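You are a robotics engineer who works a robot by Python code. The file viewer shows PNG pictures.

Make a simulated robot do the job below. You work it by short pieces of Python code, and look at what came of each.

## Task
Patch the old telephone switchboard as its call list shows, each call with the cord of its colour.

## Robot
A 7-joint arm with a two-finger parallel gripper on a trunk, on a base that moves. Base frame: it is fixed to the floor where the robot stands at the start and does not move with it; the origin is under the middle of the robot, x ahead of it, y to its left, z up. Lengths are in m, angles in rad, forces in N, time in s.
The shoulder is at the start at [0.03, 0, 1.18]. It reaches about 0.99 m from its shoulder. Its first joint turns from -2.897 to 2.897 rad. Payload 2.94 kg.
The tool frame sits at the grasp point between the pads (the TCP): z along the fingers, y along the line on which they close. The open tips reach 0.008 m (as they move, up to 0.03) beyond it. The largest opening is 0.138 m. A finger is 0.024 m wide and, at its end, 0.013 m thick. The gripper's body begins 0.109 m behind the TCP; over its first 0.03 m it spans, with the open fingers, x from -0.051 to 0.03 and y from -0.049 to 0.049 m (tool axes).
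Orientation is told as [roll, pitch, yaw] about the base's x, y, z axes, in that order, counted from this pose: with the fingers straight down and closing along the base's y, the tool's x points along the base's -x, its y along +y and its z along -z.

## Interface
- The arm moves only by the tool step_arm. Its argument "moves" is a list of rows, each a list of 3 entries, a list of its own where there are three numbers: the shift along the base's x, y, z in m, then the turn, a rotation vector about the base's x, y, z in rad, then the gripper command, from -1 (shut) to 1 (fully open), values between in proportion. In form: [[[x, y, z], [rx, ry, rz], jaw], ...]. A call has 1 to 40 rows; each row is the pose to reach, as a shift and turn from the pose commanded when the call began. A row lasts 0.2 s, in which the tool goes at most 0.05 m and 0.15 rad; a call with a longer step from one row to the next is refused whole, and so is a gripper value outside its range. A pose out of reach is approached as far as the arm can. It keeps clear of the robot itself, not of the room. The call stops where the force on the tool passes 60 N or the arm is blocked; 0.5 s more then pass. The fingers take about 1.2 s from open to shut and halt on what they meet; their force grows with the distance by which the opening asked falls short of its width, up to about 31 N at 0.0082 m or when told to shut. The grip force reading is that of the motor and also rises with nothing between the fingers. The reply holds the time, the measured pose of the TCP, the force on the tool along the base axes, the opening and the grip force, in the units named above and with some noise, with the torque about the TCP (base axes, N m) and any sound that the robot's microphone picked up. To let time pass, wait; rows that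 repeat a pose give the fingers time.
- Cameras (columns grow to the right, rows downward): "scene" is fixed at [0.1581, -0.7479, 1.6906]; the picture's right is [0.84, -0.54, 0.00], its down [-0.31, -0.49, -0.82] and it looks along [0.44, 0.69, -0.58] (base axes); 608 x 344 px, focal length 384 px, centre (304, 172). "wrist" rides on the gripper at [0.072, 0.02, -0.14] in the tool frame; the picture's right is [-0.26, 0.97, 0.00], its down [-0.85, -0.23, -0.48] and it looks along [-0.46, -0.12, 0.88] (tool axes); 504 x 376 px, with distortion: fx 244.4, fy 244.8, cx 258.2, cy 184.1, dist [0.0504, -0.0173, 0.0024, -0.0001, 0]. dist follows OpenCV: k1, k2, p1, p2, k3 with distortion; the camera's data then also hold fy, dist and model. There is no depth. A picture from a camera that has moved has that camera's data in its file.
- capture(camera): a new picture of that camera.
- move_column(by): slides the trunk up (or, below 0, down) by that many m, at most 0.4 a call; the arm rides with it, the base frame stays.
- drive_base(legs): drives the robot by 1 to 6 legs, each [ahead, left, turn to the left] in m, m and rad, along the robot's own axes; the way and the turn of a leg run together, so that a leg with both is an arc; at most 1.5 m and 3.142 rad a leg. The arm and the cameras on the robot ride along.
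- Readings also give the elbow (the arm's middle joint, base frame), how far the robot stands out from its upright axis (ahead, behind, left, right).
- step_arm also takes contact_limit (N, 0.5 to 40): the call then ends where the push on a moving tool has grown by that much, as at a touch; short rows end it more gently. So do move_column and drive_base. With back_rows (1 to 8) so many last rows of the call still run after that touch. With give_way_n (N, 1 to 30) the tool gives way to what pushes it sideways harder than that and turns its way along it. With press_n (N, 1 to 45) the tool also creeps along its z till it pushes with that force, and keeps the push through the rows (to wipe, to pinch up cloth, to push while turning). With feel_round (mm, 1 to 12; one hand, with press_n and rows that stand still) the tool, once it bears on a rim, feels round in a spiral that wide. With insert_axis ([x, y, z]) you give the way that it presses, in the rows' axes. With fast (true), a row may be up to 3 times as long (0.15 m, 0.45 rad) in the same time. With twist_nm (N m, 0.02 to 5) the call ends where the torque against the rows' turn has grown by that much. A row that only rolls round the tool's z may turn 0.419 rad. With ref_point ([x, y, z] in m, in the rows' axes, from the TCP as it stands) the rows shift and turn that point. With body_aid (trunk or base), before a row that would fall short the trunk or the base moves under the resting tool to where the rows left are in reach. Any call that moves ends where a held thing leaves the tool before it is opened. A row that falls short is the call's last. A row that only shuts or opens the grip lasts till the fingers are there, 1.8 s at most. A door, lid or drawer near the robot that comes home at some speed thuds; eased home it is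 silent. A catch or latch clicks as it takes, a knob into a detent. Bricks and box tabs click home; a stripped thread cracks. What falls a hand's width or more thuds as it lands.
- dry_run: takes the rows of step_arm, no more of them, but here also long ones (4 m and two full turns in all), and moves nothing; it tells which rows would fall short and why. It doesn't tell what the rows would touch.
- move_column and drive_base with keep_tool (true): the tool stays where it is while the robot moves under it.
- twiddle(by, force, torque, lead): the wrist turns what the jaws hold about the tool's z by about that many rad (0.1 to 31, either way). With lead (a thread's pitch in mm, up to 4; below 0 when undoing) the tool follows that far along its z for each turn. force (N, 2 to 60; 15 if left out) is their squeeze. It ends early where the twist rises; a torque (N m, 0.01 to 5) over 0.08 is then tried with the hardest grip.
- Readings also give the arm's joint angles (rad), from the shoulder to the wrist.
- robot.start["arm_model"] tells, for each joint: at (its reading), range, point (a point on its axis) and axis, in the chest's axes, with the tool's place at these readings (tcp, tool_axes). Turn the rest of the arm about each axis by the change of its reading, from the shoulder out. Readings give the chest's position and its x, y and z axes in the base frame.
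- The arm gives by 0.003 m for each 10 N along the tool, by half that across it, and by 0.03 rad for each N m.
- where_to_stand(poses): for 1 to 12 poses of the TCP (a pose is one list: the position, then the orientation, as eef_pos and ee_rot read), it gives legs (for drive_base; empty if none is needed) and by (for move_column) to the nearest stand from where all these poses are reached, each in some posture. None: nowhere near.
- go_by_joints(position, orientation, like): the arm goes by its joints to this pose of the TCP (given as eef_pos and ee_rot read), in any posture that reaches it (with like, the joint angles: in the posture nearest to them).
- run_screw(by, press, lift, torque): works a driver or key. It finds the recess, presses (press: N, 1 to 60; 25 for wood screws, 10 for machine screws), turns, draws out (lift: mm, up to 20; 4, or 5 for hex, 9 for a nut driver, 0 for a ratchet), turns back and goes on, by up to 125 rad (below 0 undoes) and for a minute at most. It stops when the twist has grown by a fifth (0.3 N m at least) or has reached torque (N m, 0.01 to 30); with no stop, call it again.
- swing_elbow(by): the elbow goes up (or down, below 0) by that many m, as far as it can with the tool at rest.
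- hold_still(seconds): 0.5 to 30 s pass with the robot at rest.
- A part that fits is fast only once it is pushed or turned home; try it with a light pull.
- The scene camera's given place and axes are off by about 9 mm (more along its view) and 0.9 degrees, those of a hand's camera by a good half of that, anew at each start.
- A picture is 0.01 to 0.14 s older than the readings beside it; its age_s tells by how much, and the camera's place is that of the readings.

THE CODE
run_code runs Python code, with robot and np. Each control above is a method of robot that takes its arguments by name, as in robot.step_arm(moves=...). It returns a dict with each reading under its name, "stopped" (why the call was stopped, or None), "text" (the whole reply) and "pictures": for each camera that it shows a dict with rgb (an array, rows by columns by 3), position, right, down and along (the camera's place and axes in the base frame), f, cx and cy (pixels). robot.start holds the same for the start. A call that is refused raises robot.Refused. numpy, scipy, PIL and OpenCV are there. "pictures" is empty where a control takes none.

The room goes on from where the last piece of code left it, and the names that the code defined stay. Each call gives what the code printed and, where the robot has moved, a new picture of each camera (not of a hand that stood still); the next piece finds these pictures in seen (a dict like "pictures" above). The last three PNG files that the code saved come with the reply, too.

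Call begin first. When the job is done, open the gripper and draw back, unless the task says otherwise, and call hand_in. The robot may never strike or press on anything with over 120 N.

Request:
begin()

```text
The code runs in /workdir/runs/start0.
time_s: 0.0
eef_pos: [0.3148, 0.1623, 1.1511]
ee_rot: [0.001, -0.001, 0.001]
force: [0.0, 0.4, 0.0]
torque: [-0.02, 0.04, -0.01]
finger_gap: 0.1377
grip_force: 0.0
joint angles: [-0.52, -0.105, -0.002, 2.117, 0.0, 1.129, 0.518]
elbow: [0.0286, -0.0019, 1.5382]
trunk travel left (down, up): [-0.4, 0.054]
robot x, y, heading: [-0.0009, 0.0028, 0.003]
stands out: [0.365, 0.283, 0.283, 0.283]
chest position: [0.0007, 0.0001, 1.1799]
chest axes: [[1.0, 0.0, 0.0], [0.0, 1.0, 0.0], [0.0, 0.0, 1.0]]
at 0 s; pictures: scene, wrist
```

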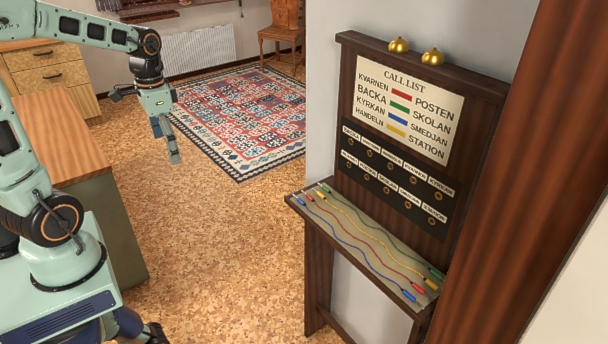

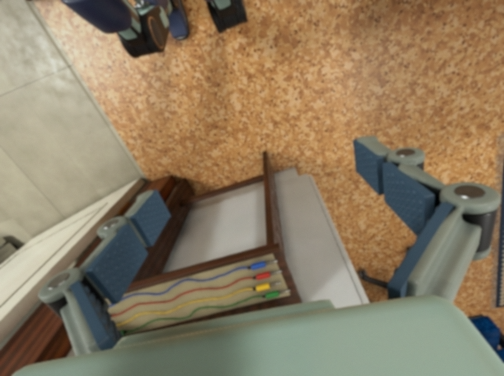

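```python
from PIL import Image
import cv2
s=robot.start
print(s.keys())
for k,v in s['pictures'].items():
    print(k,{a:(b if a!='rgb' else b.shape) for a,b in v.items()})
print(s['arm_model'])
im=Image.fromarray(s['pictures']['scene']['rgb'])
im.crop((270,20,510,344)).resize((960,1296),Image.LANCZOS).save('a.png')
```

```text
dict_keys(['stopped', 'text', 'time_s', 'eef_pos', 'ee_rot', 'force', 'torque', 'finger_gap', 'grip_force', 'joint angles', 'elbow', 'trunk travel left (down, up)', 'robot x, y, heading', 'stands out', 'chest position', 'chest axes', 'pictures', 'arm_model'])
scene {'position': array([ 0.1581, -0.7479,  1.6906]), 'right': array([ 0.8403, -0.542 ,  0.    ]), 'down': array([-0.3133, -0.4858, -0.816 ]), 'along': array([ 0.4423,  0.6857, -0.5781]), 'f': 383.7, 'cx': 304.0, 'cy': 172.0, 'age_s': 0.111, 'rgb': (344, 608, 3)}
wrist {'position': array([0.2415, 0.1838, 1.2902]), 'right': array([0.2597, 0.9657, 0.0019]), 'down': array([ 0.8489, -0.2292,  0.4762]), 'along': array([ 0.4604, -0.122 , -0.8793]), 'f': 244.4, 'cx': 258.2, 'cy': 184.1, 'fy': 244.8, 'dist': array([ 0.0504, -0.0173,  0.0024, -0.0001,  0.    ]), 'model': 'radial', 'age_s': 0.024, 'rgb': (376, 504, 3)}
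{'at': [-0.52028, -0.10542, -0.00192, 2.11639, -0.00035, 1.1301, 0.51819], 'range': [[-2.86234, 2.86234], [-1.46608, 2.05949], [-2.56563, 2.56563], [0.03491, 2.56563], [-2.86234, 2.86234], [-2.00713, 2.00713], [-3.00197, 3.00197]], 'point': [[0.03, 0.0, -0.14], [0.03, 0.0, 0.0], [0.0201, -0.0056, 0.1074], [0.0267, -0.002, 0.3616], [0.1273, 0.0555, 0.3448], [0.3144, 0.1622, 0.2434], [0.3144, 0.1622, 0.1734]], 'axis': [[0.0, 0.0, -1.0], [-0.4972, 0.8676, 0.0], [-0.0913, -0.0523, 0.9944], [-0.4955, 0.8686, 0.0002], [0.7858, 0.4484, -0.426], [-0.4957, 0.8685, -0.0001], [0.0006, 0.0003, -1.0]], 'slides': [False, False, False, False, False, False, False], 'tcp': [0.3145, 0.1622, -0.0286], 'tool_axes': [[-1.0, -0.0004, -0.0006], [-0.0004, 1.0, 0.0003], [0.0006, 0.0003, -1.0]]}
at 0 s; pictures: a.png
```

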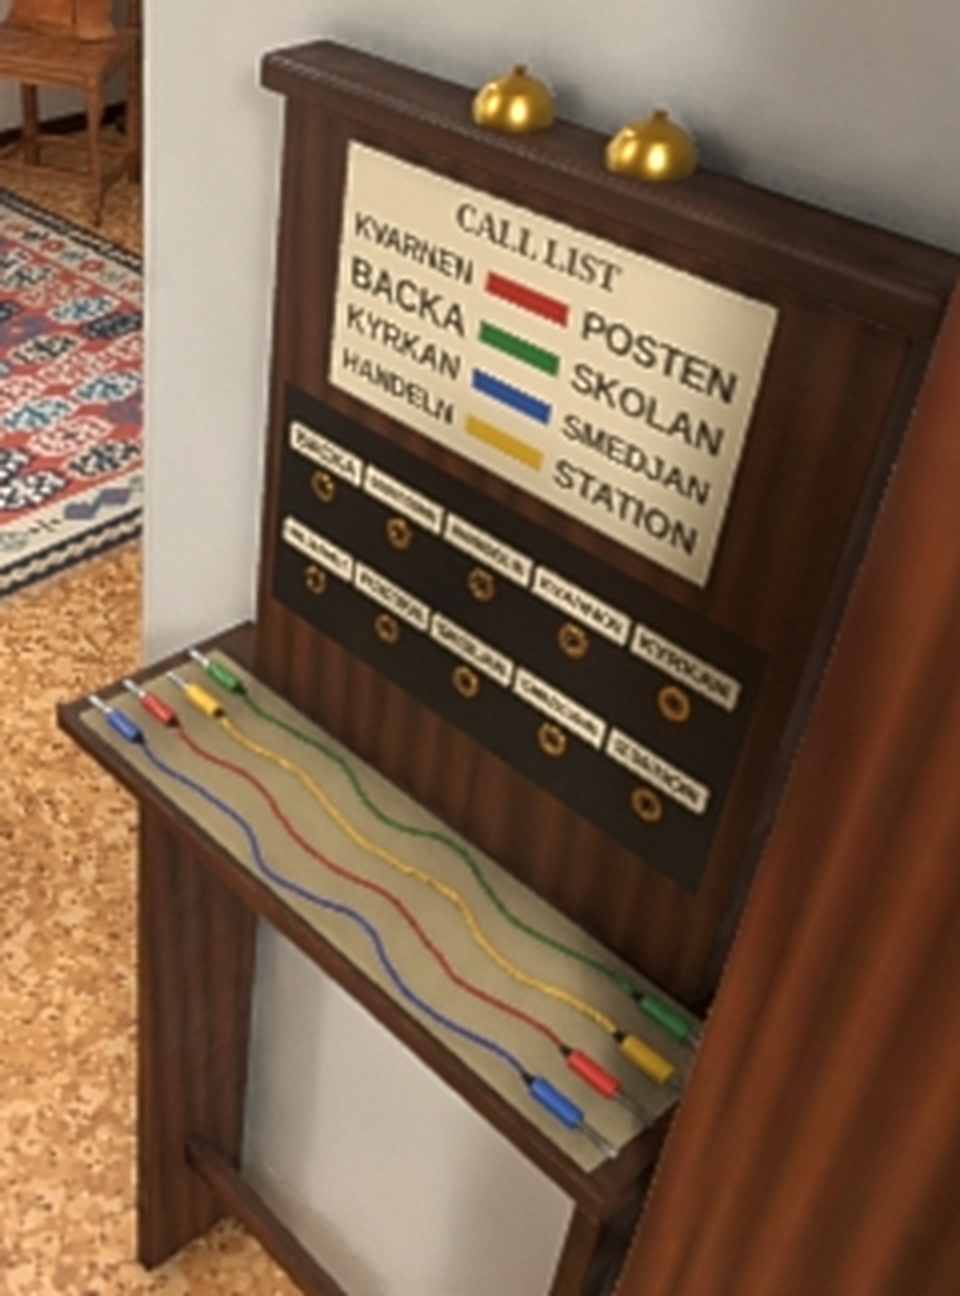

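```python
from scipy.spatial.transform import Rotation as Rot
np.set_printoptions(precision=4,suppress=True)
def ray(p,u,v):
    if 'dist' in p:
        K=np.array([[p['f'],0,p['cx']],[0,p['fy'],p['cy']],[0,0,1]])
        x,y=cv2.undistortPoints(np.array([[[u,v]]],float),K,np.array(p['dist']))[0,0]
    else:
        x=(u-p['cx'])/p['f'];y=(v-p['cy'])/p['f']
    d=x*np.array(p['right'])+y*np.array(p['down'])+np.array(p['along'])
    return np.array(p['position']),d/np.linalg.norm(d)
def proj(p,X):
    X=np.atleast_2d(X)-p['position']
    c=np.stack([X@p['right'],X@p['down'],X@p['along']],1)
    K=np.array([[p['f'],0,p['cx']],[0,p.get('fy',p['f']),p['cy']],[0,0,1]])
    return cv2.projectPoints(c,np.zeros(3),np.zeros(3),K,np.array(p.get('dist',np.zeros(5)),float))[0][:,0]
def tri(obs):
    A=np.zeros((3,3));b=np.zeros(3);rs=[ray(*o) for o in obs]
    for o,d in rs:
        M=np.eye(3)-np.outer(d,d);A+=M;b+=M@o
    X=np.linalg.solve(A,b)
    return X,[round(float(np.linalg.norm(np.cross(X-o,d))),4) for o,d in rs]
def onplane(p,u,v,n,c):
    o,d=ray(p,u,v);n=np.array(n,float);return o+d*(c-n@o)/(n@d)
S0=s['pictures']['scene'];W0=s['pictures']['wrist']
for a,b in [((300.5,201),(259,266)),((309,197),(263,276)),((320.5,194.5),(263,288)),((325.5,189),(270,296))]:
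    print(tri([(S0,*a),(W0,*b)]))
Image.fromarray(W0['rgb']).crop((60,130,380,376)).resize((1280,984),Image.LANCZOS).save('a.png')
Image.fromarray(S0['rgb']).resize((1216,688),Image.LANCZOS).save('b.png')
```

```text
(array([0.6709, 0.0735, 0.8816]), [0.006, 0.006])
(array([0.7049, 0.0746, 0.8822]), [0.0065, 0.0065])
(array([0.7445, 0.0643, 0.8824]), [0.0064, 0.0064])
(array([0.7726, 0.0751, 0.8863]), [0.0068, 0.0068])
at 0 s; pictures: a.png, b.png
```

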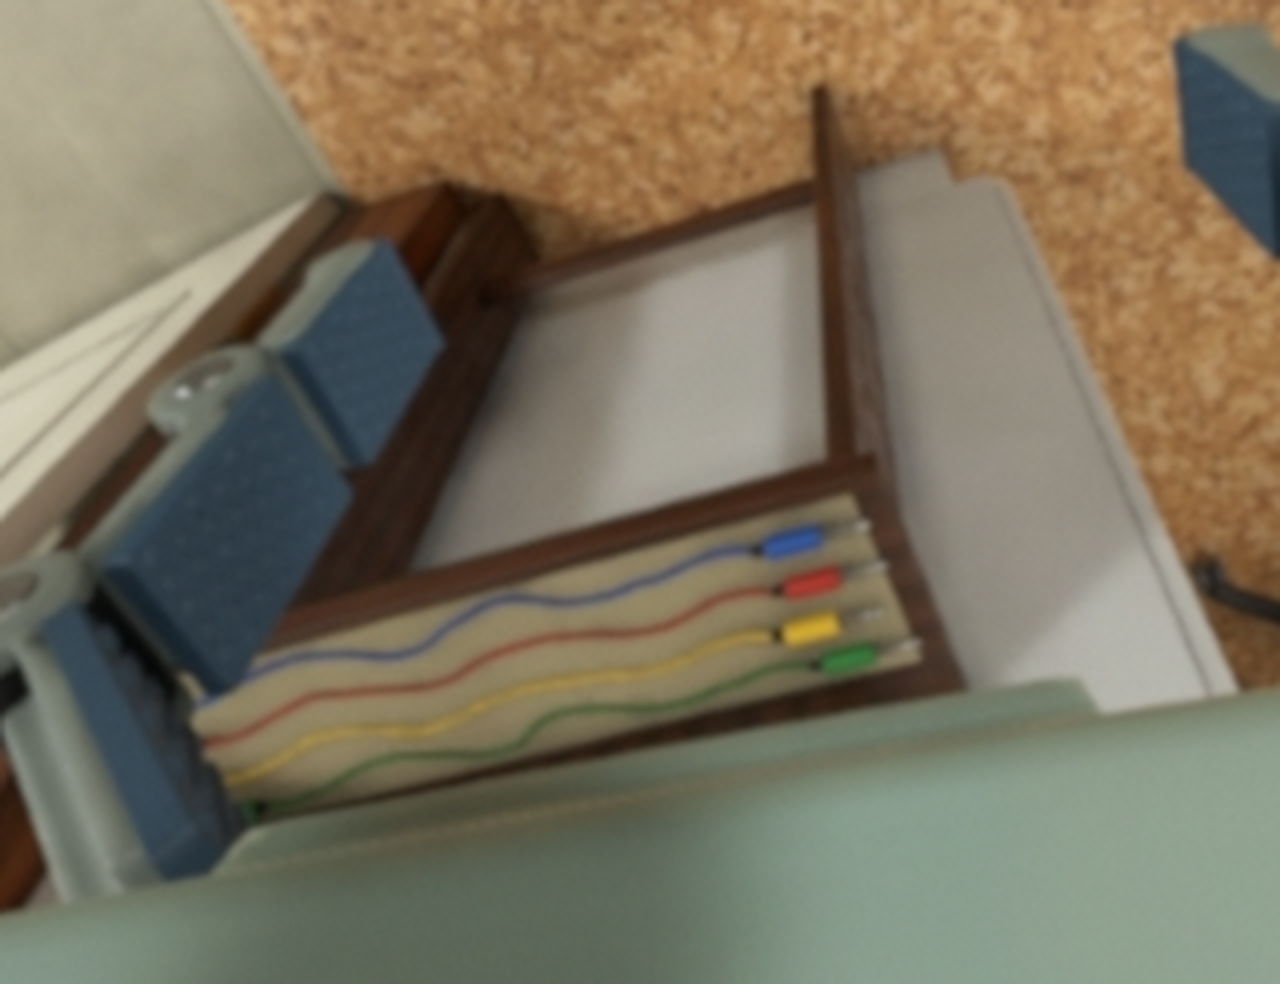

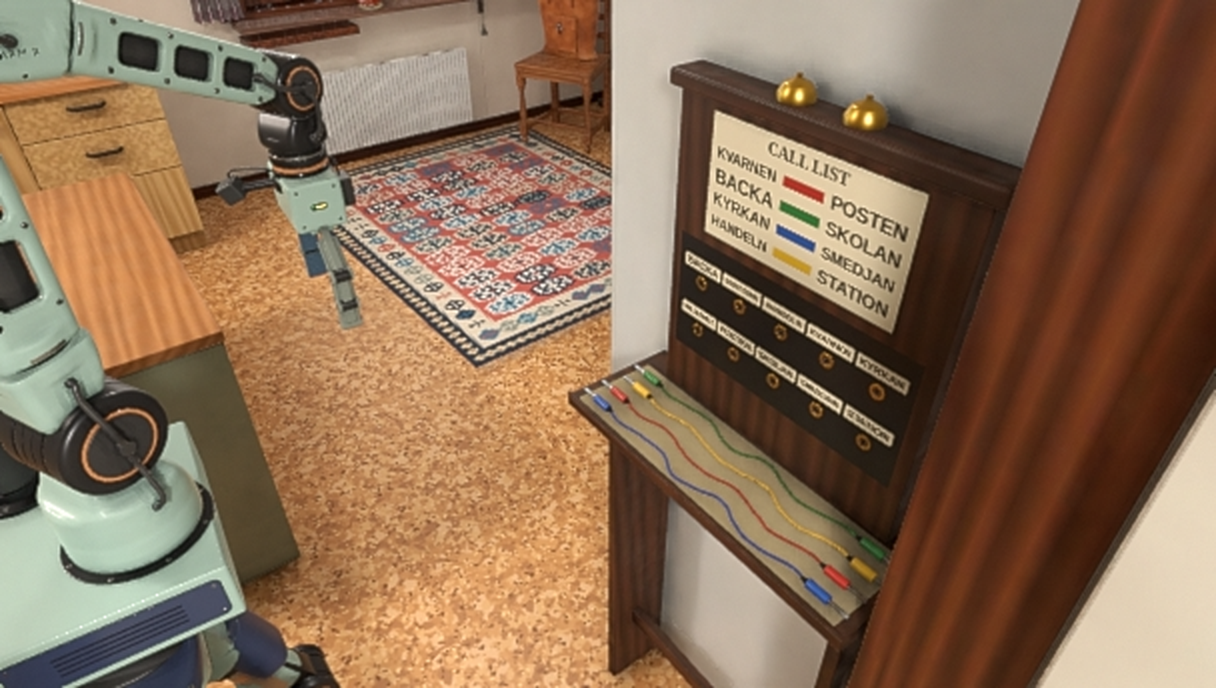

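```python
for n,(u,v) in dict(FL=(285,196),BL=(332,176),FR=(419.5,320),bluR=(409,296),redR=(418,288),yelR=(431.5,284),grnR=(436,274),backL=(335,188),backR=(444,272)).items():
    print(n,onplane(S0,u,v,[0,0,1],0.875))
for n,(u,v) in dict(FL=(278,244),legL=(265,152),legR=(185,180),door=(171,177),door2=(143,179)).items():
    print(n,onplane(W0,u,v,[0,0,1],0.875 if n=='FL' else 0))
for n,(u,v) in dict(t1=(350.5,141.5),t5=(438.5,196),b1=(349,165),b5=(432,221),top=(337,33),top2=(505,95)).items():
    print(n,onplane(S0,u,v,[1,0,0],0.80))
```

```text
FL [0.6521 0.1364 0.875 ]
BL [0.8538 0.1434 0.875 ]
FR [ 0.6828 -0.4417  0.875 ]
bluR [ 0.7113 -0.3794  0.875 ]
redR [ 0.7487 -0.3743  0.875 ]
yelR [ 0.7876 -0.3844  0.875 ]
grnR [ 0.823  -0.3682  0.875 ]
backL [0.8205 0.0804 0.875 ]
backR [ 0.8463 -0.3752  0.875 ]
FL [0.6158 0.1295 0.875 ]
legL [0.7297 0.0946 0.    ]
legR [ 0.7771 -0.4063  0.    ]
door [ 0.7374 -0.477   0.    ]
door2 [ 0.7071 -0.639   0.    ]
t1 [ 0.8    -0.0049  1.1116]
t5 [ 0.8    -0.3315  1.1276]
b1 [ 0.8    -0.0068  1.0291]
b5 [ 0.8    -0.3315  1.049 ]
top [0.8    0.0851 1.4019]
top2 [ 0.8    -0.4089  1.4093]
at 0 s; pictures: none, as the robot has not moved
```

```python
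R0=np.diag([-1.,1,-1])
def Rof(e): return Rot.from_euler('xyz',e).as_matrix()@R0
def eul(R): return Rot.from_matrix(R@R0).as_euler('xyz')
st={'r':robot.start,'jaw':1.0}
def upd(r):
    st['r']=r; return r
def pose():
    r=st['r']; return np.array(r['eef_pos'],float),Rof(r['ee_rot'])
def brief(r=None):
    r=r or st['r']
    print('pos',np.array(r['eef_pos']),'rot',np.array(r['ee_rot']),'F',r['force'],'T',r['torque'],'gap',r['finger_gap'],'gf',r['grip_force'],'stop',r['stopped'])
def rows_to(p,R,jaw,step=0.03,rstep=0.1,p0=None,Rs=None):
    if p0 is None: p0,Rs=pose()
    d=np.array(p)-p0; rv=Rot.from_matrix(R@Rs.T).as_rotvec()
    n=int(max(1,np.ceil(np.linalg.norm(d)/step),np.ceil(np.linalg.norm(rv)/rstep)))
    return [[(d*i/n).tolist(),(rv*i/n).tolist(),float(jaw)] for i in range(1,n+1)]
def goto(p,R=None,jaw=None,step=0.03,rstep=0.1,hold=0,**kw):
    if jaw is None: jaw=st['jaw']
    st['jaw']=jaw
    if R is None: R=pose()[1]
    while True:
        rows=rows_to(p,R,jaw,step,rstep)
        more=len(rows)+hold>40
        rows=rows[:36] if more else rows+[rows[-1]]*hold
        r=upd(robot.step_arm(moves=rows,**kw))
        if r['stopped'] or not more: break
    if r['stopped']: print('STOPPED',r['stopped'])
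    return r
def cap(c='wrist'):
    r=robot.capture(camera=c); return r['pictures'][c]
def save(p,name,box=None,z=2):
    im=Image.fromarray(p['rgb'] if isinstance(p,dict) else p)
    if box: im=im.crop(box)
    im.resize((int(im.width*z),int(im.height*z)),Image.LANCZOS).save(name)
r=upd(robot.drive_base(legs=[[0.12,-0.15,0]]))
print(r['text'])
r=goto([0.52,-0.15,1.10],Rof([0,-0.6,0]))
print(r['text'])
W1=cap(); save(W1,'a.png',z=2.5)
```

```text
time_s: 2.2
eef_pos: [0.434, 0.0122, 1.1511]
ee_rot: [0.001, -0.001, 0.001]
force: [0.1, -0.4, 0.2]
torque: [0.0, -0.04, 0.03]
finger_gap: 0.1377
grip_force: 0.1
joint angles: [-0.52, -0.105, -0.002, 2.117, 0.0, 1.129, 0.518]
elbow: [0.1439, -0.1513, 1.5427]
trunk travel left (down, up): [-0.4, 0.054]
robot x, y, heading: [0.1192, -0.1498, 0.002]
stands out: [0.366, 0.283, 0.283, 0.283]
chest position: [0.119, -0.149, 1.1801]
chest axes: [[1.0, 0.0, -0.0001], [0.0, 1.0, 0.0002], [0.0001, -0.0002, 1.0]]
time_s: 4.0
eef_pos: [0.5161, -0.1418, 1.1028]
ee_rot: [0.004, -0.57, 0.002]
force: [0.0, 0.2, -0.2]
torque: [0.01, 0.0, 0.01]
finger_gap: 0.1377
grip_force: 0.0
joint angles: [-0.304, -0.286, -0.237, 2.56, -0.312, 0.304, 0.325]
elbow: [0.0824, -0.1783, 1.5339]
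out of reach, approached as far as the arm can: row 7 (row 7: joint 4 at its end (1 is at the shoulder); short by 0.009 m and 0.035 rad)
joints allow a turn about the tool's z of: [0.698, -4.189]
trunk travel left (down, up): [-0.4, 0.054]
robot x, y, heading: [0.1195, -0.1501, 0.002]
stands out: [0.413, 0.283, 0.283, 0.283]
chest position: [0.1192, -0.1491, 1.1801]
chest axes: [[1.0, 0.0, 0.0], [0.0, 1.0, 0.0], [0.0, 0.0, 1.0]]
at 4 s; pictures: scene, wrist, a.png
```

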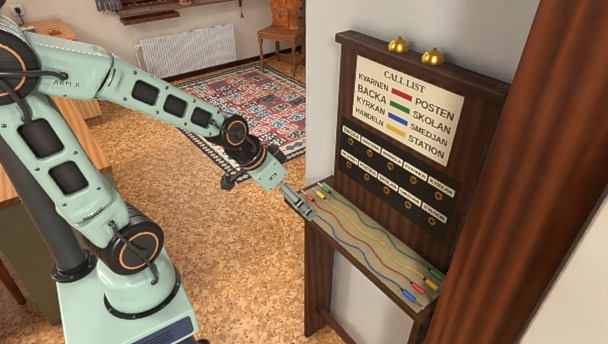

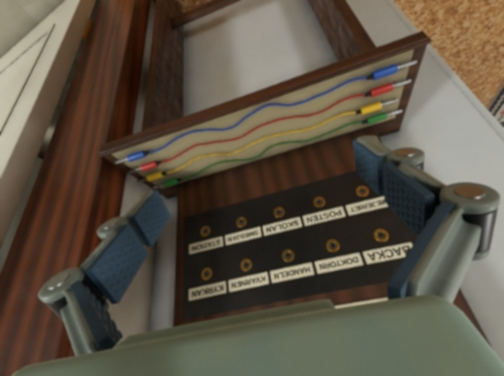

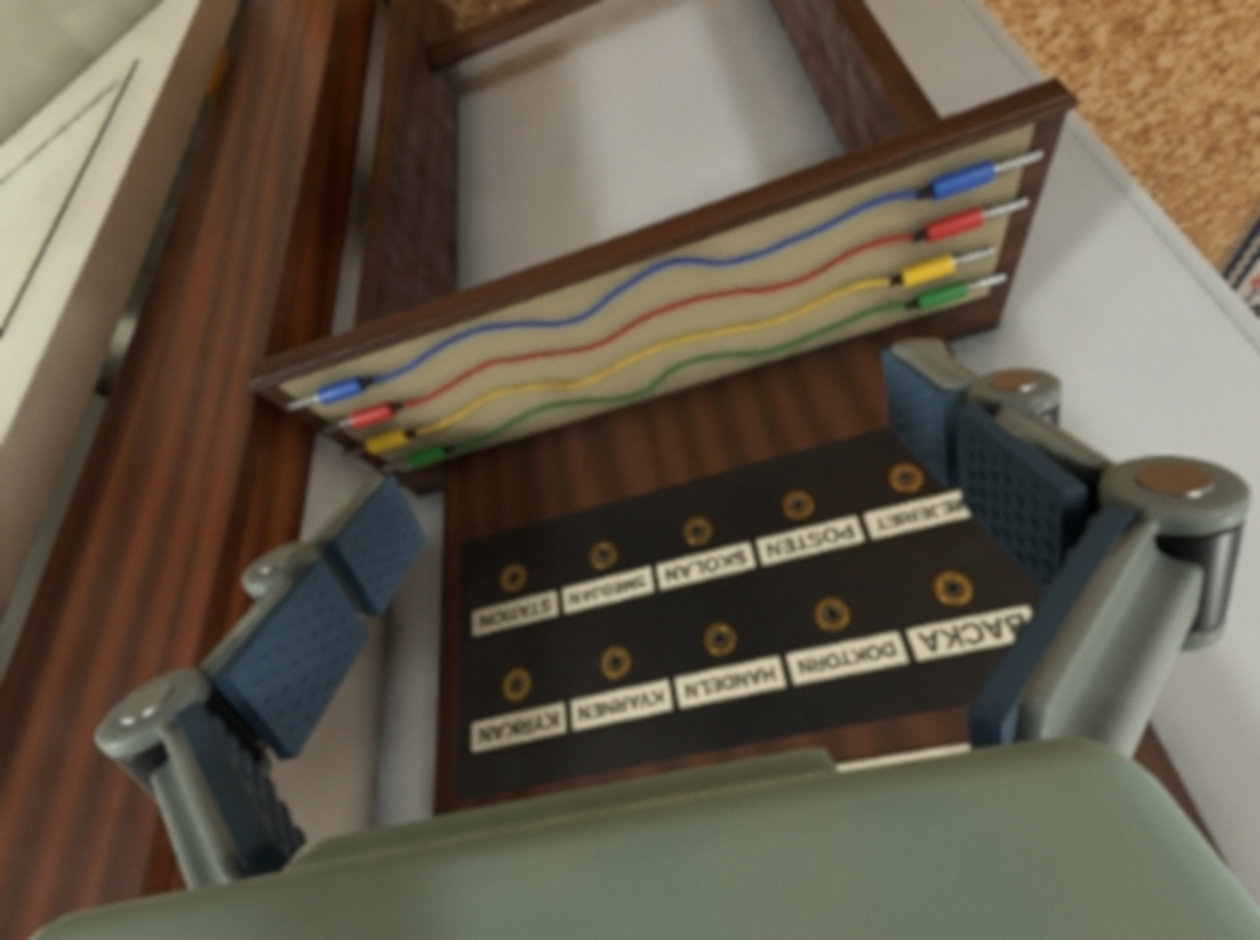

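```python
def z25(u,v): return ((u+.5)/2.5-.5,(v+.5)/2.5-.5)
def z4(u,v): return (270+(u+.5)/4-.5,20+(v+.5)/4-.5)
Js=dict(T1=(323,486),T2=(399,533),T3=(481,584),T4=(573,641),T5=(674,703),B1=(316,579),B2=(386,628),B3=(465,681),B4=(552,739),B5=(647,804))
Jw=dict(T1=(953,588),T2=(832,614),T3=(720,639),T4=(615,662),T5=(516,684),B1=(906,478),B2=(798,505),B3=(697,531),B4=(603,555),B5=(513,578))
J0={}
for k in Js:
    J0[k],e=tri([(S0,*z4(*Js[k])),(W1,*z25(*Jw[k]))]);print(k,J0[k],e)
Ps=dict(bL=(123,725),rL=(157,708),yL=(203,699),gL=(224,677),bR=(556,1103),rR=(593,1072),yR=(646,1058),gR=(665,1017))
Pw=dict(bL=(962,180),rL=(955,224),yL=(928,270),gL=(942,295),bR=(341,391),rR=(370,417),yR=(386,442),gR=(427,457))
P0={}
for k in Ps:
    P0[k],e=tri([(S0,*z4(*Ps[k])),(W1,*z25(*Pw[k]))]);print(k,P0[k],e)
print({a:b for a,b in W1.items() if a!='rgb'})
```

```text
T1 [0.8194 0.0121 1.0871] [0.0101, 0.0101]
T2 [ 0.8231 -0.0688  1.0877] [0.0091, 0.0091]
T3 [ 0.8265 -0.1488  1.0885] [0.0084, 0.0084]
T4 [ 0.832  -0.2284  1.0879] [0.0077, 0.0077]
T5 [ 0.8374 -0.3075  1.0875] [0.0074, 0.0074]
B1 [0.8149 0.0089 1.0054] [0.0097, 0.0097]
B2 [ 0.8171 -0.0709  1.0066] [0.0088, 0.0088]
B3 [ 0.8228 -0.1498  1.0066] [0.0081, 0.0081]
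B4 [ 0.8298 -0.2281  1.0056] [0.0074, 0.0074]
B5 [ 0.8357 -0.307   1.0047] [0.0067, 0.0067]
bL [0.656  0.0496 0.9011] [0.0089, 0.0089]
rL [0.6938 0.0564 0.8965] [0.0094, 0.0094]
yL [0.7352 0.0497 0.8919] [0.0098, 0.0098]
gL [0.7701 0.0676 0.8884] [0.0098, 0.0098]
bR [ 0.7033 -0.3822  0.8812] [0.0037, 0.0037]
rR [ 0.7367 -0.3803  0.8848] [0.0046, 0.0046]
yR [ 0.7743 -0.3906  0.8835] [0.0047, 0.0047]
gR [ 0.8108 -0.3744  0.8829] [0.0048, 0.0048]
{'position': array([ 0.3803, -0.1227,  1.1818]), 'right': array([0.2169, 0.9655, 0.1442]), 'down': array([ 0.4603, -0.2315,  0.8571]), 'along': array([ 0.8608, -0.1195, -0.4946]), 'f': 244.4, 'cx': 258.2, 'cy': 184.1, 'fy': 244.8, 'dist': array([ 0.0504, -0.0173,  0.0024, -0.0001,  0.    ]), 'model': 'radial', 'age_s': 0.016}
at 4 s; pictures: none, as the robot has not moved
```

```python
views=[]
def snap():
    r=robot.capture(camera='wrist'); p=dict(r['pictures']['wrist'])
    if 'eef_pos' in r: upd(r)
    p['tp'],p['tR']=pose(); return p
def sheet(ps,name,z=1,cols=3):
    ims=[p['rgb'] if isinstance(p,dict) else p for p in ps]
    while len(ims)%cols: ims.append(np.zeros_like(ims[0]))
    save(np.vstack([np.hstack(ims[i:i+cols]) for i in range(0,len(ims),cols)]),name,z=z)
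for p,e in [([0.66,-0.15,1.08],[0,-0.75,0]),([0.68,-0.03,1.06],[0,-0.75,0]),([0.66,0.0,1.02],[0,-0.3,0.2]),([0.66,-0.06,1.04],[0,-0.6,-0.5]),([0.68,-0.27,1.06],[0,-0.75,0]),([0.66,-0.28,1.02],[0,-0.3,-0.2])]:
    r=goto(p,Rof(e),hold=2); brief()
    if 'out of reach' in r['text']: print(r['text'])
    if r['stopped']: break
    views.append(snap())
sheet(views,'a.png')
print(robot.capture(camera='wrist').keys())
```

```text
pos [ 0.6605 -0.1508  1.0808] rot [-0.004 -0.746 -0.002] F [0.0, -0.1, -0.3] T [-0.01, 0.01, -0.01] gap 0.1377 gf 0.2 stop None
pos [ 0.6791 -0.0301  1.0586] rot [ 0.    -0.758  0.004] F [0.1, 0.5, -0.8] T [-0.02, -0.03, -0.06] gap 0.1377 gf 0.0 stop None
pos [0.6598 0.0011 1.0215] rot [ 0.002 -0.296  0.193] F [0.4, 0.4, -1.1] T [0.01, 0.0, -0.03] gap 0.1377 gf 0.1 stop None
pos [ 0.6604 -0.0606  1.0391] rot [-0.001 -0.595 -0.501] F [-0.6, -0.2, -0.5] T [-0.02, 0.02, -0.02] gap 0.1377 gf 0.1 stop None
pos [ 0.6802 -0.2696  1.0597] rot [-0.005 -0.756  0.005] F [0.5, -0.4, -0.4] T [0.0, -0.02, 0.01] gap 0.1377 gf 0.1 stop None
pos [ 0.6591 -0.2804  1.0207] rot [-0.001 -0.295 -0.201] F [-0.4, 0.4, -0.8] T [0.05, 0.01, 0.0] gap 0.1377 gf 0.2 stop None
dict_keys(['stopped', 'text', 'taken', 'pictures'])
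at 15 s; pictures: scene, wrist, a.png
```

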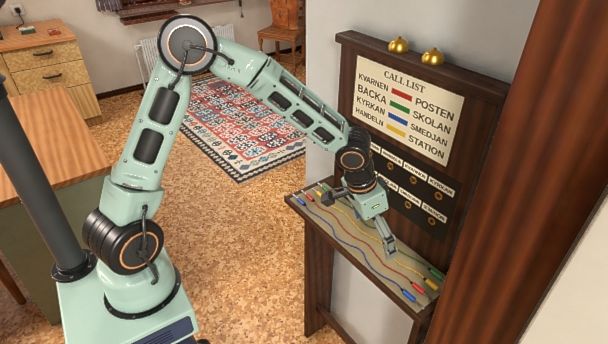

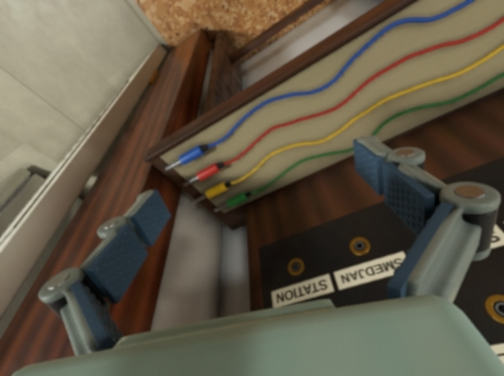

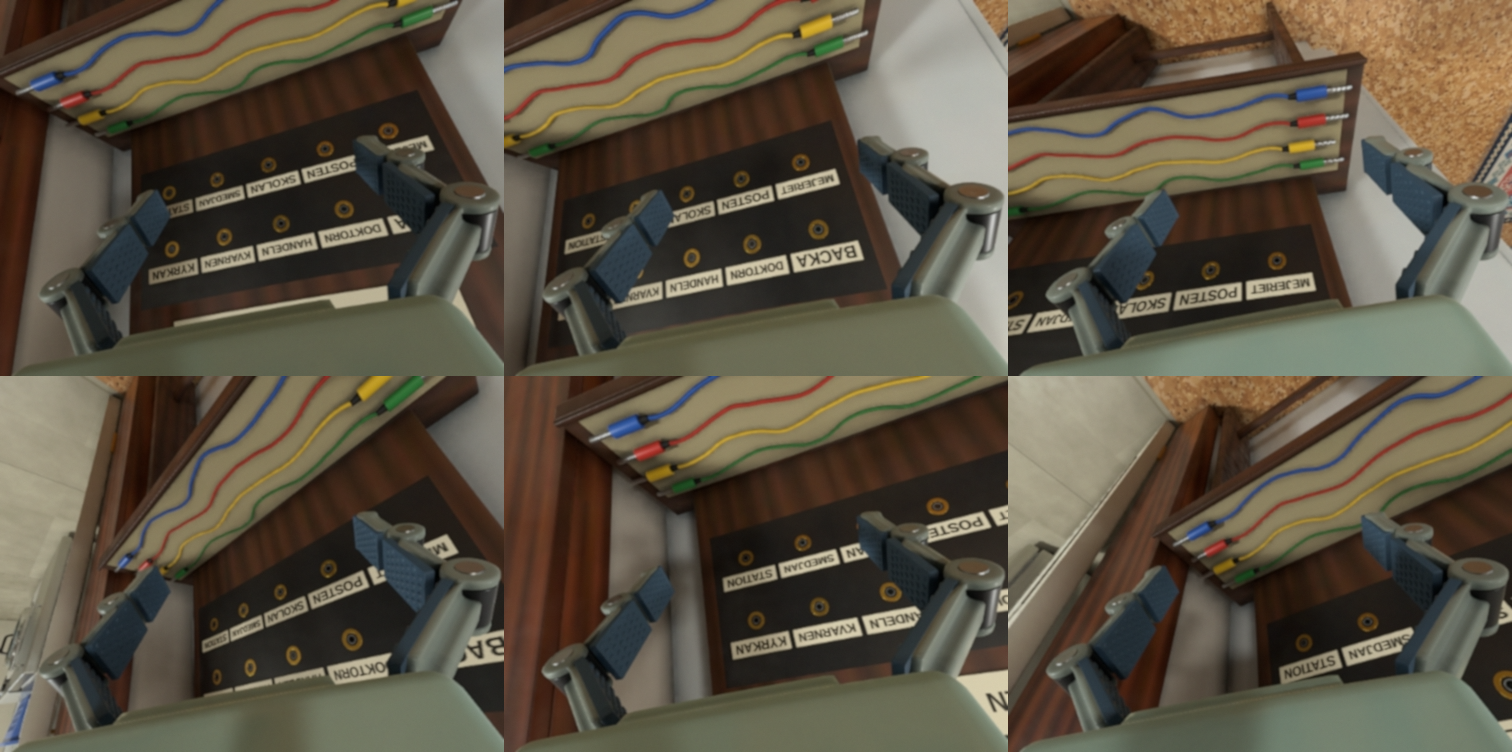

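```python
def Rz(a): return Rot.from_rotvec([0,0,a]).as_matrix()
def Rx(a): return Rot.from_rotvec([a,0,0]).as_matrix()
def Ry(a): return Rot.from_rotvec([0,a,0]).as_matrix()
print(st['r']['text'])
for p,R in [([0.68,-0.2,1.07],Rof([0,-0.9,0.3])@Rz(-0.7)),([0.68,-0.15,1.07],Rof([0,-1.0,0.3])@Rz(-1.5)),([0.68,-0.15,1.07],Rof([0,-1.3,0.0])@Rz(-2.4)),([0.68,-0.15,1.07],Rof([0,-0.9,0.0])@Rz(-1.2)),([0.70,-0.15,1.05],Rof([0,-0.9,0.0])),([0.68,-0.12,1.07],Rof([0,-1.0,-0.3])@Rz(1.4)),([0.68,-0.12,1.07],Rof([0,-1.3,0])@Rz(2.4))]:
    r=goto(p,R,hold=2); brief(); print(r['joint angles'])
    if 'out of reach' in r['text']: print(r['text'])
    if r['stopped']: break
    views.append(snap())
sheet(views[6:],'a.png')
```

```text
time_s: 15.1
eef_pos: [0.6591, -0.2804, 1.0207]
ee_rot: [-0.001, -0.295, -0.201]
force: [-0.4, 0.4, -0.8]
mean force: [-0.18, 0.41, 0.03]
torque: [0.05, 0.01, 0.0]
finger_gap: 0.1377
grip_force: 0.2
joint angles: [-0.311, 0.492, -0.703, 1.934, -2.527, -0.6, 2.583]
elbow: [0.3385, -0.1101, 1.4853]
joints allow a turn about the tool's z of: [0.873, -5.76]
trunk travel left (down, up): [-0.4, 0.054]
robot x, y, heading: [0.1194, -0.1501, 0.002]
stands out: [0.57, 0.283, 0.283, 0.283]
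chest position: [0.1189, -0.1493, 1.1803]
chest axes: [[1.0, 0.0, 0.0002], [0.0, 1.0, 0.0001], [-0.0002, -0.0001, 1.0]]
pos [ 0.6812 -0.1999  1.0713] rot [-0.683 -0.644  1.238] F [0.3, -0.2, -0.1] T [0.01, 0.0, -0.01] gap 0.1377 gf 0.1 stop None
[0.288, 0.278, -0.051, 2.3, -1.168, -0.545, -0.012]
pos [ 0.6793 -0.1508  1.0681] rot [-0.999 -0.062  1.83 ] F [0.5, -0.7, 0.3] T [-0.03, -0.03, 0.01] gap 0.1377 gf 0.1 stop None
[0.079, 0.29, -0.147, 2.396, -0.801, -0.658, -1.073]
pos [ 0.6808 -0.1504  1.0705] rot [-1.178  0.792  1.86 ] F [-0.2, 0.2, 0.3] T [-0.01, 0.02, 0.01] gap 0.1377 gf 0.1 stop None
[-0.314, 0.485, -0.33, 2.552, -0.024, -1.173, -2.243]
pos [ 0.6803 -0.15    1.0703] rot [-0.861 -0.286  1.329] F [0.2, -0.4, 0.1] T [0.0, 0.01, -0.03] gap 0.1377 gf 0.1 stop None
[-0.056, 0.216, -0.056, 2.389, -0.012, -0.358, -1.176]
pos [ 0.6994 -0.1485  1.0503] rot [ 0.003 -0.902 -0.006] F [-0.1, 0.1, -0.3] T [0.04, -0.02, -0.02] gap 0.1377 gf 0.1 stop None
[0.211, 0.319, 0.237, 2.344, 0.145, -0.419, -0.178]
pos [ 0.679  -0.1204  1.0691] rot [ 0.986 -0.148 -1.773] F [-0.5, -0.3, -0.3] T [-0.02, -0.01, 0.0] gap 0.1377 gf 0.0 stop None
[0.175, 0.34, 0.517, 2.374, 0.955, -0.771, 0.815]
pos [ 0.681  -0.1199  1.0701] rot [ 1.185  0.794 -1.86 ] F [-0.5, 0.0, 0.7] T [0.0, -0.01, -0.03] gap 0.1377 gf 0.1 stop None
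[0.548, 0.599, 0.705, 2.546, 0.173, -1.234, 1.998]
at 35 s; pictures: scene, wrist, a.png
```

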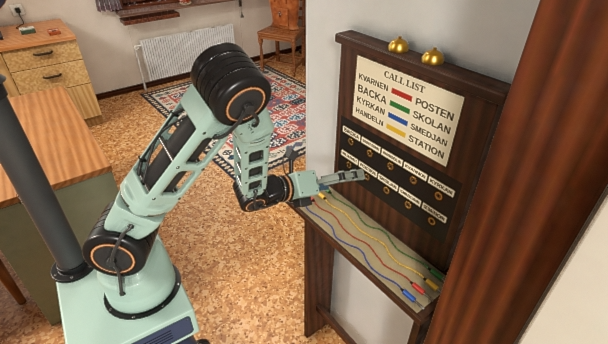

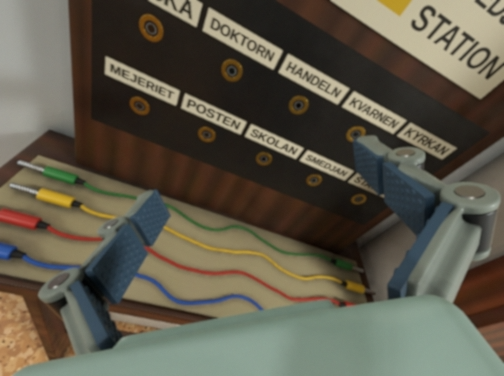

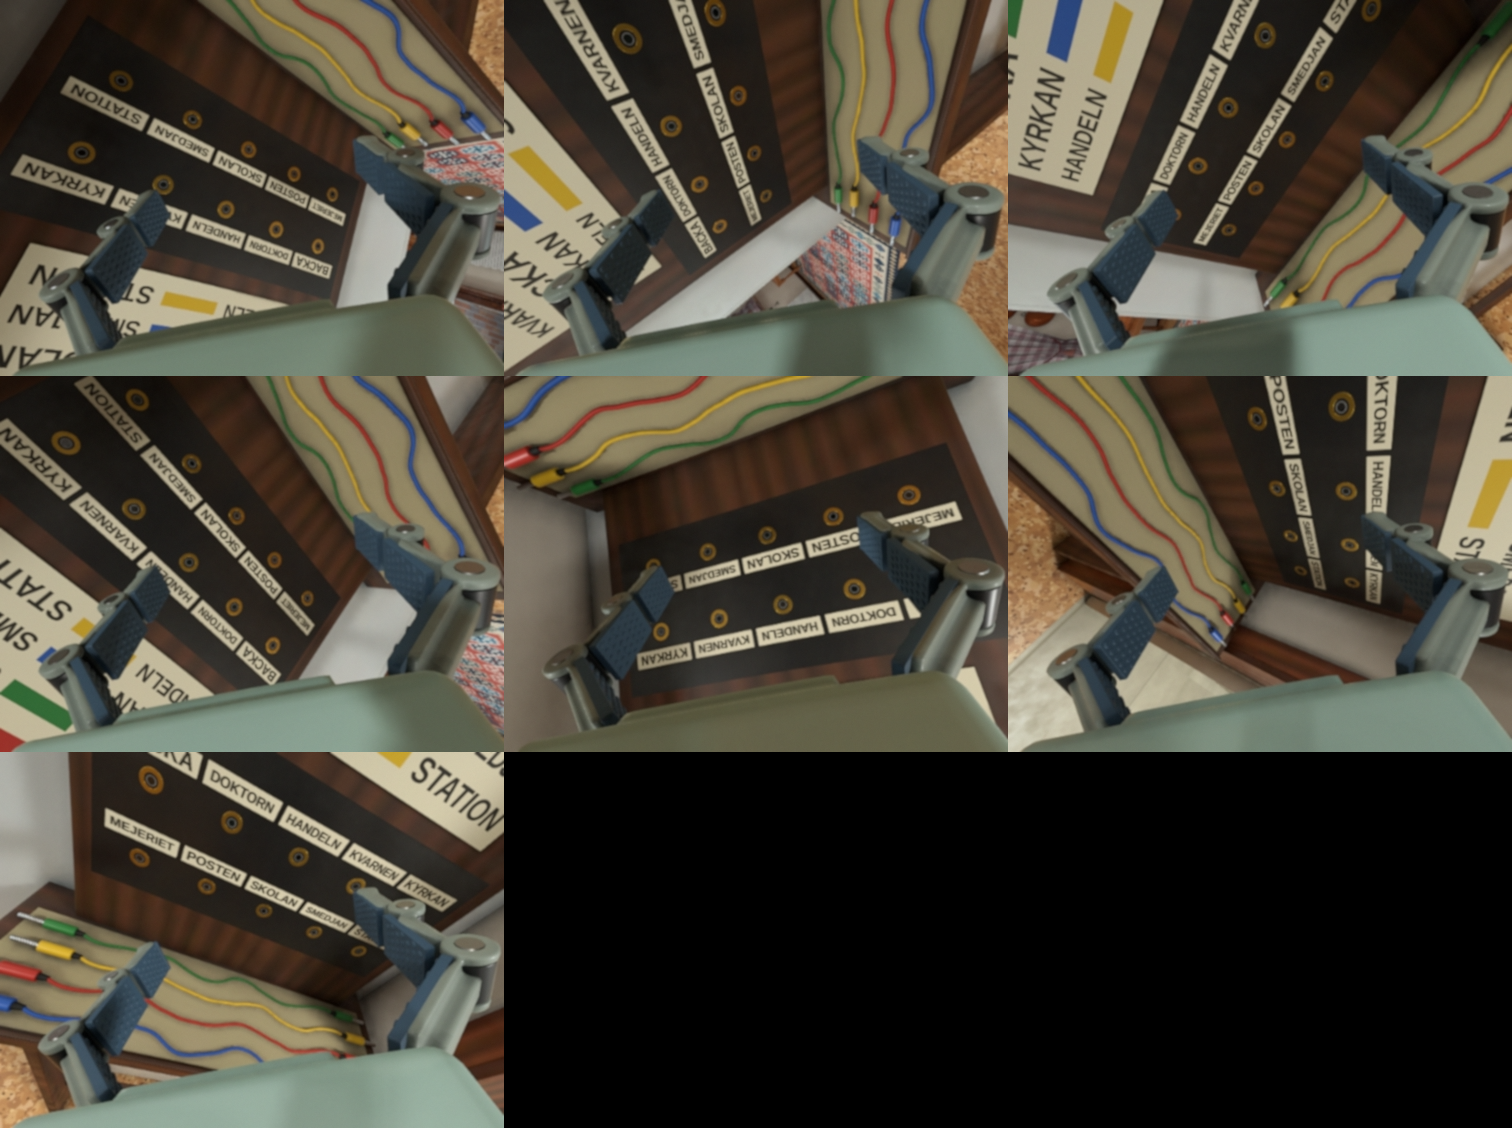

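```python
from scipy.optimize import least_squares
from scipy import ndimage as ndi
def rect(p,c,e1,e2,w,h,res,interp=cv2.INTER_CUBIC):
    a=np.arange(-w,w+res/2,res);b=np.arange(-h,h+res/2,res)
    A,B=np.meshgrid(a,b)
    X=c+A[...,None]*e1+B[...,None]*e2
    uv=proj(p,X.reshape(-1,3)).reshape(A.shape+(2,)).astype(np.float32)
    return cv2.remap(p['rgb'],uv[...,0],uv[...,1],interp,borderValue=(0,0,0)),a,b
def ringdet(p,c,e1,e2,w=0.035,rad=0.0085):
    res=0.0005
    im,a,b=rect(p,c,e1,e2,w,w,res)
    f=im.astype(np.float32); o=np.clip(f[...,0]-f[...,2]*1.3,0,None)
    g=np.arange(-0.015,0.0151,res);A,B=np.meshgrid(g,g);rr=np.hypot(A,B)
    T=np.exp(-((rr-rad)/0.0022)**2).astype(np.float32)
    m=cv2.matchTemplate(o,T,cv2.TM_CCOEFF_NORMED)
    j,i=np.unravel_index(m.argmax(),m.shape); sc=m[j,i]
    if not(0<i<m.shape[1]-1 and 0<j<m.shape[0]-1): return None,0,im
    di=.5*(m[j,i-1]-m[j,i+1])/(m[j,i-1]-2*sc+m[j,i+1]);dj=.5*(m[j-1,i]-m[j+1,i])/(m[j-1,i]-2*sc+m[j+1,i])
    X=c+(a[0]+(i+di+30)*res)*e1+(b[0]+(j+dj+30)*res)*e2
    return proj(p,X)[0],sc,im
keys=list(J0)
e1=np.array([0.06,-1,0]);e1/=np.linalg.norm(e1);e2=np.array([0,0,-1.])
obs=[];pat=[]
for vi,p in enumerate(views):
    row=[]
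    for k in keys:
        uv,sc,im=ringdet(p,J0[k],e1,e2)
        row.append(round(float(sc),2));pat.append(im)
        if sc>0.75: obs.append((vi,k,uv,sc))
    print(vi,row)
sheet(pat,'a.png',cols=10,z=0.8)
for p in views: print(p['tR'].T@(p['position']-p['tp']),p['tR'].T@p['along'])
```

```text
0 [0.19, 0.95, 0.94, 0.93, 0.9, 0.94, 0.94, 0.93, 0.9, 0.87]
1 [0.97, 0.95, 0.94, 0.36, 0.0, 0.95, 0.93, 0.91, 0.52, 0.89]
2 [0.0, 0.0, 0.0, 0.0, 0.0, 0.95, 0.94, 0.69, 0.0, 0.65]
3 [0.19, 0.96, 0.93, 0.88, 0.79, 0.0, 0.94, 0.89, 0.83, 0.74]
4 [0.0, 0.0, 0.94, 0.96, 0.94, 0.35, 0.95, 0.29, 0.94, 0.91]
5 [0.86, 0.0, 0.62, 0.0, 0.0, 0.0, 0.11, 0.0, 0.96, 0.93]
6 [0.87, 0.91, 0.94, 0.94, 0.97, 0.85, 0.87, 0.93, 0.95, 0.97]
7 [0.86, 0.92, 0.97, 0.98, 0.0, 0.84, 0.9, 0.95, 0.95, 0.0]
8 [0.45, 0.93, 0.96, 0.98, 0.0, 0.87, 0.9, 0.93, 0.95, 0.85]
9 [0.91, 0.94, 0.96, 0.97, 0.97, 0.89, 0.91, 0.93, 0.95, 0.95]
10 [0.41, 0.97, 0.96, 0.95, 0.94, 0.97, 0.96, 0.95, 0.94, 0.54]
11 [0.0, 0.98, 0.95, 0.9, 0.79, 0.0, 0.96, 0.92, 0.83, 0.72]
12 [0.97, 0.96, 0.96, 0.76, 0.0, 0.94, 0.93, 0.92, 0.89, 0.84]
[ 0.073   0.021  -0.1394] [-0.4588 -0.1228  0.88  ]
[ 0.0707  0.0227 -0.1402] [-0.4591 -0.1268  0.8793]
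[ 0.0722  0.0203 -0.1385] [-0.4568 -0.124   0.8808]
[ 0.0725  0.0206 -0.1398] [-0.46   -0.1277  0.8787]
[ 0.0731  0.0204 -0.1404] [-0.4574 -0.1248  0.8805]
[ 0.0719  0.0208 -0.1402] [-0.4589 -0.124   0.8798]
[ 0.0723  0.0214 -0.1391] [-0.4596 -0.1242  0.8794]
[ 0.0698  0.0175 -0.1389] [-0.459  -0.1242  0.8797]
[ 0.0709  0.0181 -0.1401] [-0.4598 -0.1224  0.8795]
[ 0.0714  0.0201 -0.1389] [-0.4602 -0.1235  0.8792]
[ 0.0734  0.0203 -0.1395] [-0.4591 -0.1263  0.8794]
[ 0.0728  0.0194 -0.1392] [-0.4605 -0.1212  0.8794]
[ 0.0735  0.0182 -0.1403] [-0.4616 -0.1237  0.8784]
at 35 s; pictures: a.png
```

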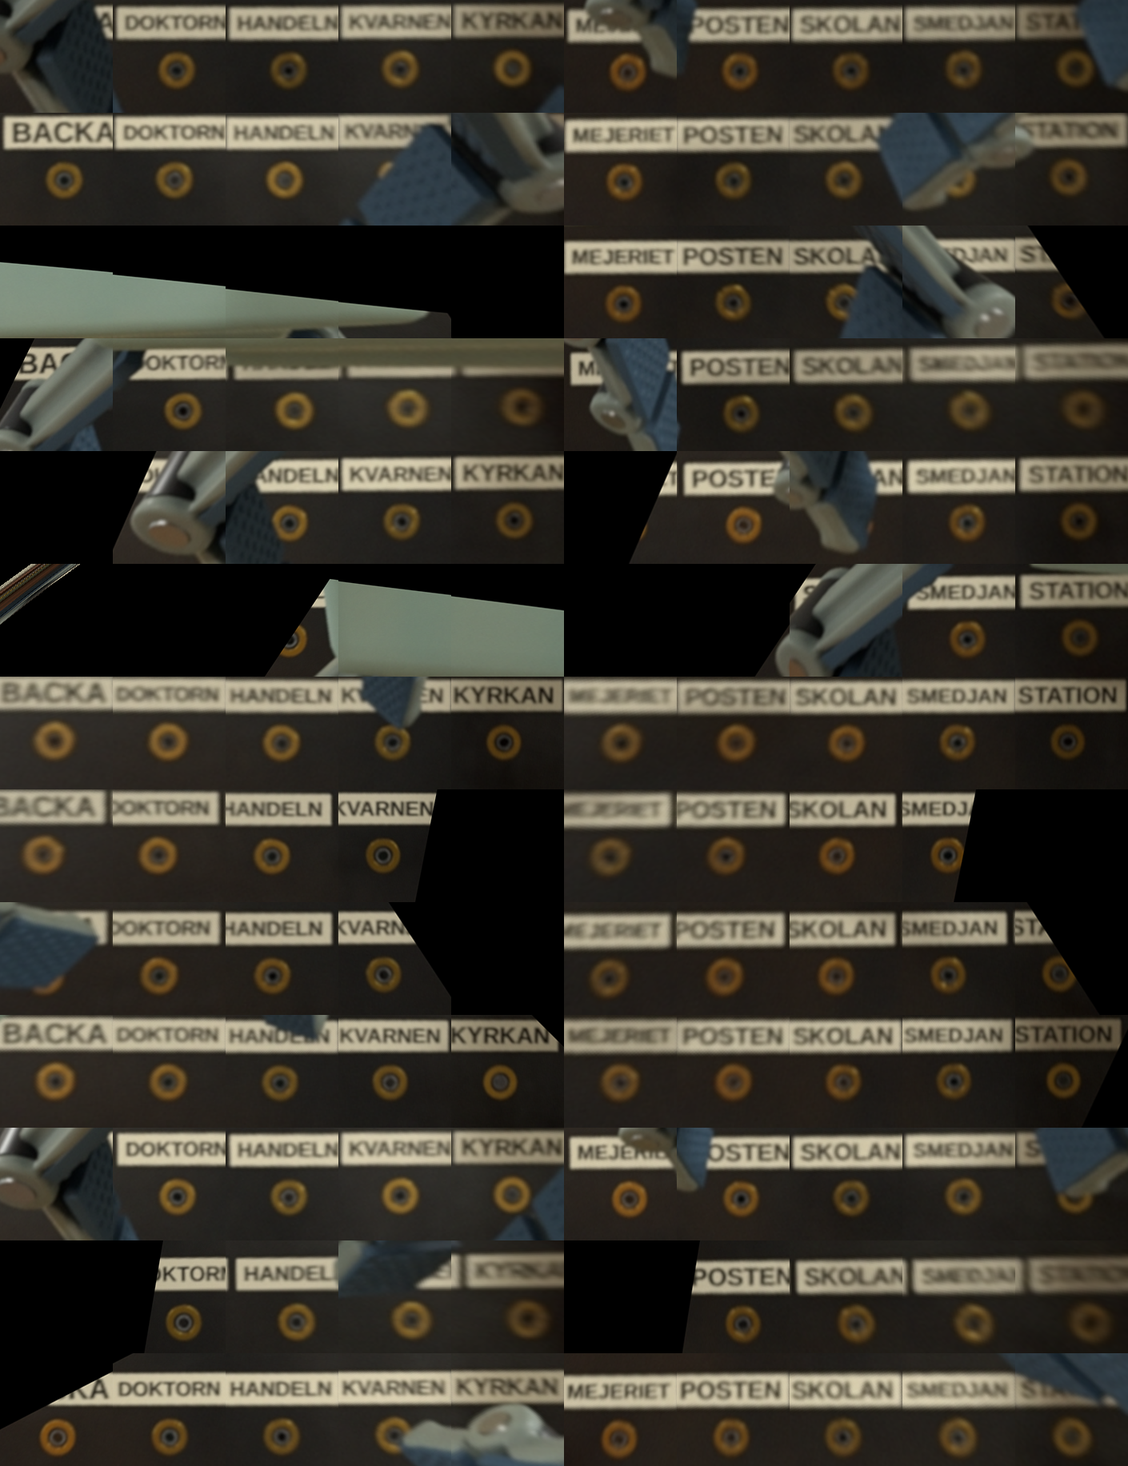

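```python
obs=[o for o in obs if o[3]>0.86 and not (o[0]==5 and o[1]=='T1')]
Cn=np.array([[-0.26,0.97,0],[-0.85,-0.23,-0.48],[-0.46,-0.12,0.88]]).T
Cn=Rot.from_matrix(np.array([p['tR'].T@np.stack([p['right'],p['down'],p['along']],1) for p in views])).mean().as_matrix()
cn=np.array([0.072,0.02,-0.14])
def corr(p,x,mode):
    q=dict(p)
    if mode==0:
        C=np.stack([p['right'],p['down'],p['along']],1); o=p['position']
    else:
        C=p['tR']@Cn;o=p['tp']+p['tR']@cn
    q['position']=o+C@x[:3]; C=C@Rot.from_rotvec(x[3:6]).as_matrix()
    q['right'],q['down'],q['along']=C.T
    return q
sol={}
for mode in (0,1):
    def f(x):
        qs=[corr(p,x,mode) for p in views]; X=x[6:].reshape(-1,3)
        return np.concatenate([proj(qs[vi],X[keys.index(k)])[0]-uv for vi,k,uv,sc in obs])
    x0=np.concatenate([np.zeros(6)]+[J0[k] for k in keys])
    R_=least_squares(f,x0,x_scale=0.01); sol[mode]=R_.x
    print(mode,'rms',np.sqrt((R_.fun**2).mean()),R_.x[:6]);print(R_.x[6:].reshape(-1,3))
    res=R_.fun.reshape(-1,2)
    print(np.array([res[[o[0]==vi for o in obs]].mean(0) for vi in range(len(views))]).T)
```

```text
0 rms 0.4477196581578115 [ 0.0036 -0.0004 -0.0088  0.0073 -0.003   0.0052]
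[[ 0.8126  0.0107  1.0805]
 [ 0.8171 -0.0698  1.0804]
 [ 0.8223 -0.1495  1.0802]
 [ 0.827  -0.2291  1.0801]
 [ 0.8332 -0.309   1.0793]
 [ 0.8116  0.0103  0.9952]
 [ 0.8165 -0.0697  0.9956]
 [ 0.8224 -0.1493  0.9954]
 [ 0.8279 -0.2287  0.9953]
 [ 0.8342 -0.3089  0.9946]]
[[-0.0527 -0.6831  0.6999  0.2754 -0.1509 -0.544   0.163   0.3807 -0.3099
   0.0941  0.1161 -0.5274  0.5245]
 [ 0.2597 -0.7756  1.0555 -0.12    0.3255 -0.9574  0.1915 -0.5229 -0.133
   0.6266  0.0271 -0.2795  0.0246]]
1 rms 0.46452648650423045 [ 0.0015 -0.0003 -0.0074  0.0086  0.0025  0.0015]
[[ 0.8117  0.0087  1.0798]
 [ 0.8174 -0.0707  1.0797]
 [ 0.823  -0.1503  1.0799]
 [ 0.8287 -0.2299  1.0801]
 [ 0.8354 -0.3095  1.0803]
 [ 0.812   0.0089  0.9951]
 [ 0.8171 -0.0707  0.9952]
 [ 0.8233 -0.1504  0.9951]
 [ 0.829  -0.2299  0.9954]
 [ 0.835  -0.3095  0.9953]]
[[ 0.3752  0.1226 -0.0952 -0.2184 -0.3613  0.1456  0.4766 -0.8102 -0.1427
   0.2647 -0.8087  0.8365  0.233 ]
 [-0.2816  0.2093 -0.0926  0.4987  0.1347  0.5213 -0.7247  0.3415  0.3405
   0.2648 -0.5793 -0.2508  0.2392]]
at 35 s; pictures: none, as the robot has not moved
```

```python
def grid(g):
    c=g[:3];a=g[3];u=np.array([np.sin(a),-np.cos(a),0])
    return {k:c+u*(int(k[1])-3)*g[4]+np.array([0,0,g[5] if k[0]=='T' else 0]) for k in keys}
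def nudge(q,d):
    q=dict(q);C=np.stack([q['right'],q['down'],q['along']],1)
    Rr=Rot.from_rotvec(d[3:]).as_matrix()
    q['position']=q['tp']+Rr@(q['position']-q['tp'])+d[:3];C=Rr@C;q['right'],q['down'],q['along']=C.T;return q
BA={}
for mode in (0,1):
    def f(x):
        G=grid(x[6:12]);D=x[12:].reshape(-1,6)
        qs=[nudge(corr(p,x,mode),D[i]) for i,p in enumerate(views)]
        return np.concatenate([(proj(qs[vi],G[k])[0]-uv)/0.15 for vi,k,uv,sc in obs]+[(D/[.0007,.0007,.0007,.002,.002,.002]).ravel()])
    x0=np.concatenate([sol[mode][:6],[0.823,-0.15,0.995,0.073,0.08,0.085],np.zeros(6*len(views))])
    R_=least_squares(f,x0,x_scale=0.01);BA[mode]=R_.x
    cov=np.linalg.inv(R_.jac.T@R_.jac)
    print(mode,R_.cost,R_.x[:12],np.sqrt(np.diag(cov))[:12]);print(R_.x[12:].reshape(-1,6).std(0), np.sqrt((R_.fun[:2*len(obs)]**2).mean())*.15)
    print('cam in tool',cn+Cn@R_.x[:3])
for i in range(4):
    r=robot.hold_still(seconds=0.5);brief(r);c=cap();print(c['position'],c['along'])
```

```text
0 24.117077215400894 [ 0.0036  0.001  -0.0089  0.011  -0.0024  0.0024  0.8223 -0.1491  0.9955
  0.0703  0.0799  0.0849] [0.0004 0.0005 0.0008 0.001  0.0011 0.0007 0.0007 0.0003 0.0005 0.0011
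 0.0002 0.0002]
[0.0005 0.0005 0.0005 0.0007 0.0008 0.0005] 0.05772927835511051
cam in tool [ 0.0743  0.0243 -0.1483]
1 21.789980333310158 [ 0.0028  0.0003 -0.0075  0.0103 -0.0014  0.002   0.8232 -0.1503  0.9952
  0.0717  0.0798  0.0848] [0.0004 0.0005 0.0008 0.001  0.0011 0.0007 0.0007 0.0003 0.0005 0.0011
 0.0002 0.0002]
[0.0005 0.0003 0.0005 0.0006 0.0007 0.0006] 0.05798002003145756
cam in tool [ 0.0745  0.0236 -0.1468]
pos [ 0.681  -0.1198  1.0701] rot [ 1.186  0.79  -1.862] F [-0.4, -0.4, -0.2] T [-0.01, 0.01, -0.04] gap 0.1377 gf 0.1 stop None
[ 0.5634 -0.0829  1.1713] [ 0.7337 -0.2251 -0.6411]
pos [ 0.681  -0.1198  1.0701] rot [ 1.186  0.79  -1.862] F [0.7, 0.3, -0.1] T [0.0, 0.0, 0.0] gap 0.1377 gf 0.1 stop None
[ 0.5634 -0.0829  1.1713] [ 0.7337 -0.2252 -0.6411]
pos [ 0.681  -0.1198  1.0701] rot [ 1.186  0.79  -1.862] F [1.0, -0.1, -0.5] T [-0.01, -0.02, -0.02] gap 0.1377 gf 0.1 stop None
[ 0.5634 -0.0829  1.1713] [ 0.7337 -0.2252 -0.6411]
pos [ 0.681  -0.1198  1.0701] rot [ 1.186  0.79  -1.862] F [0.7, -0.1, -0.6] T [0.01, -0.04, -0.01] gap 0.1377 gf 0.1 stop None
[ 0.5634 -0.0829  1.1713] [ 0.7337 -0.2252 -0.6411]
at 37 s; pictures: scene, wrist
```

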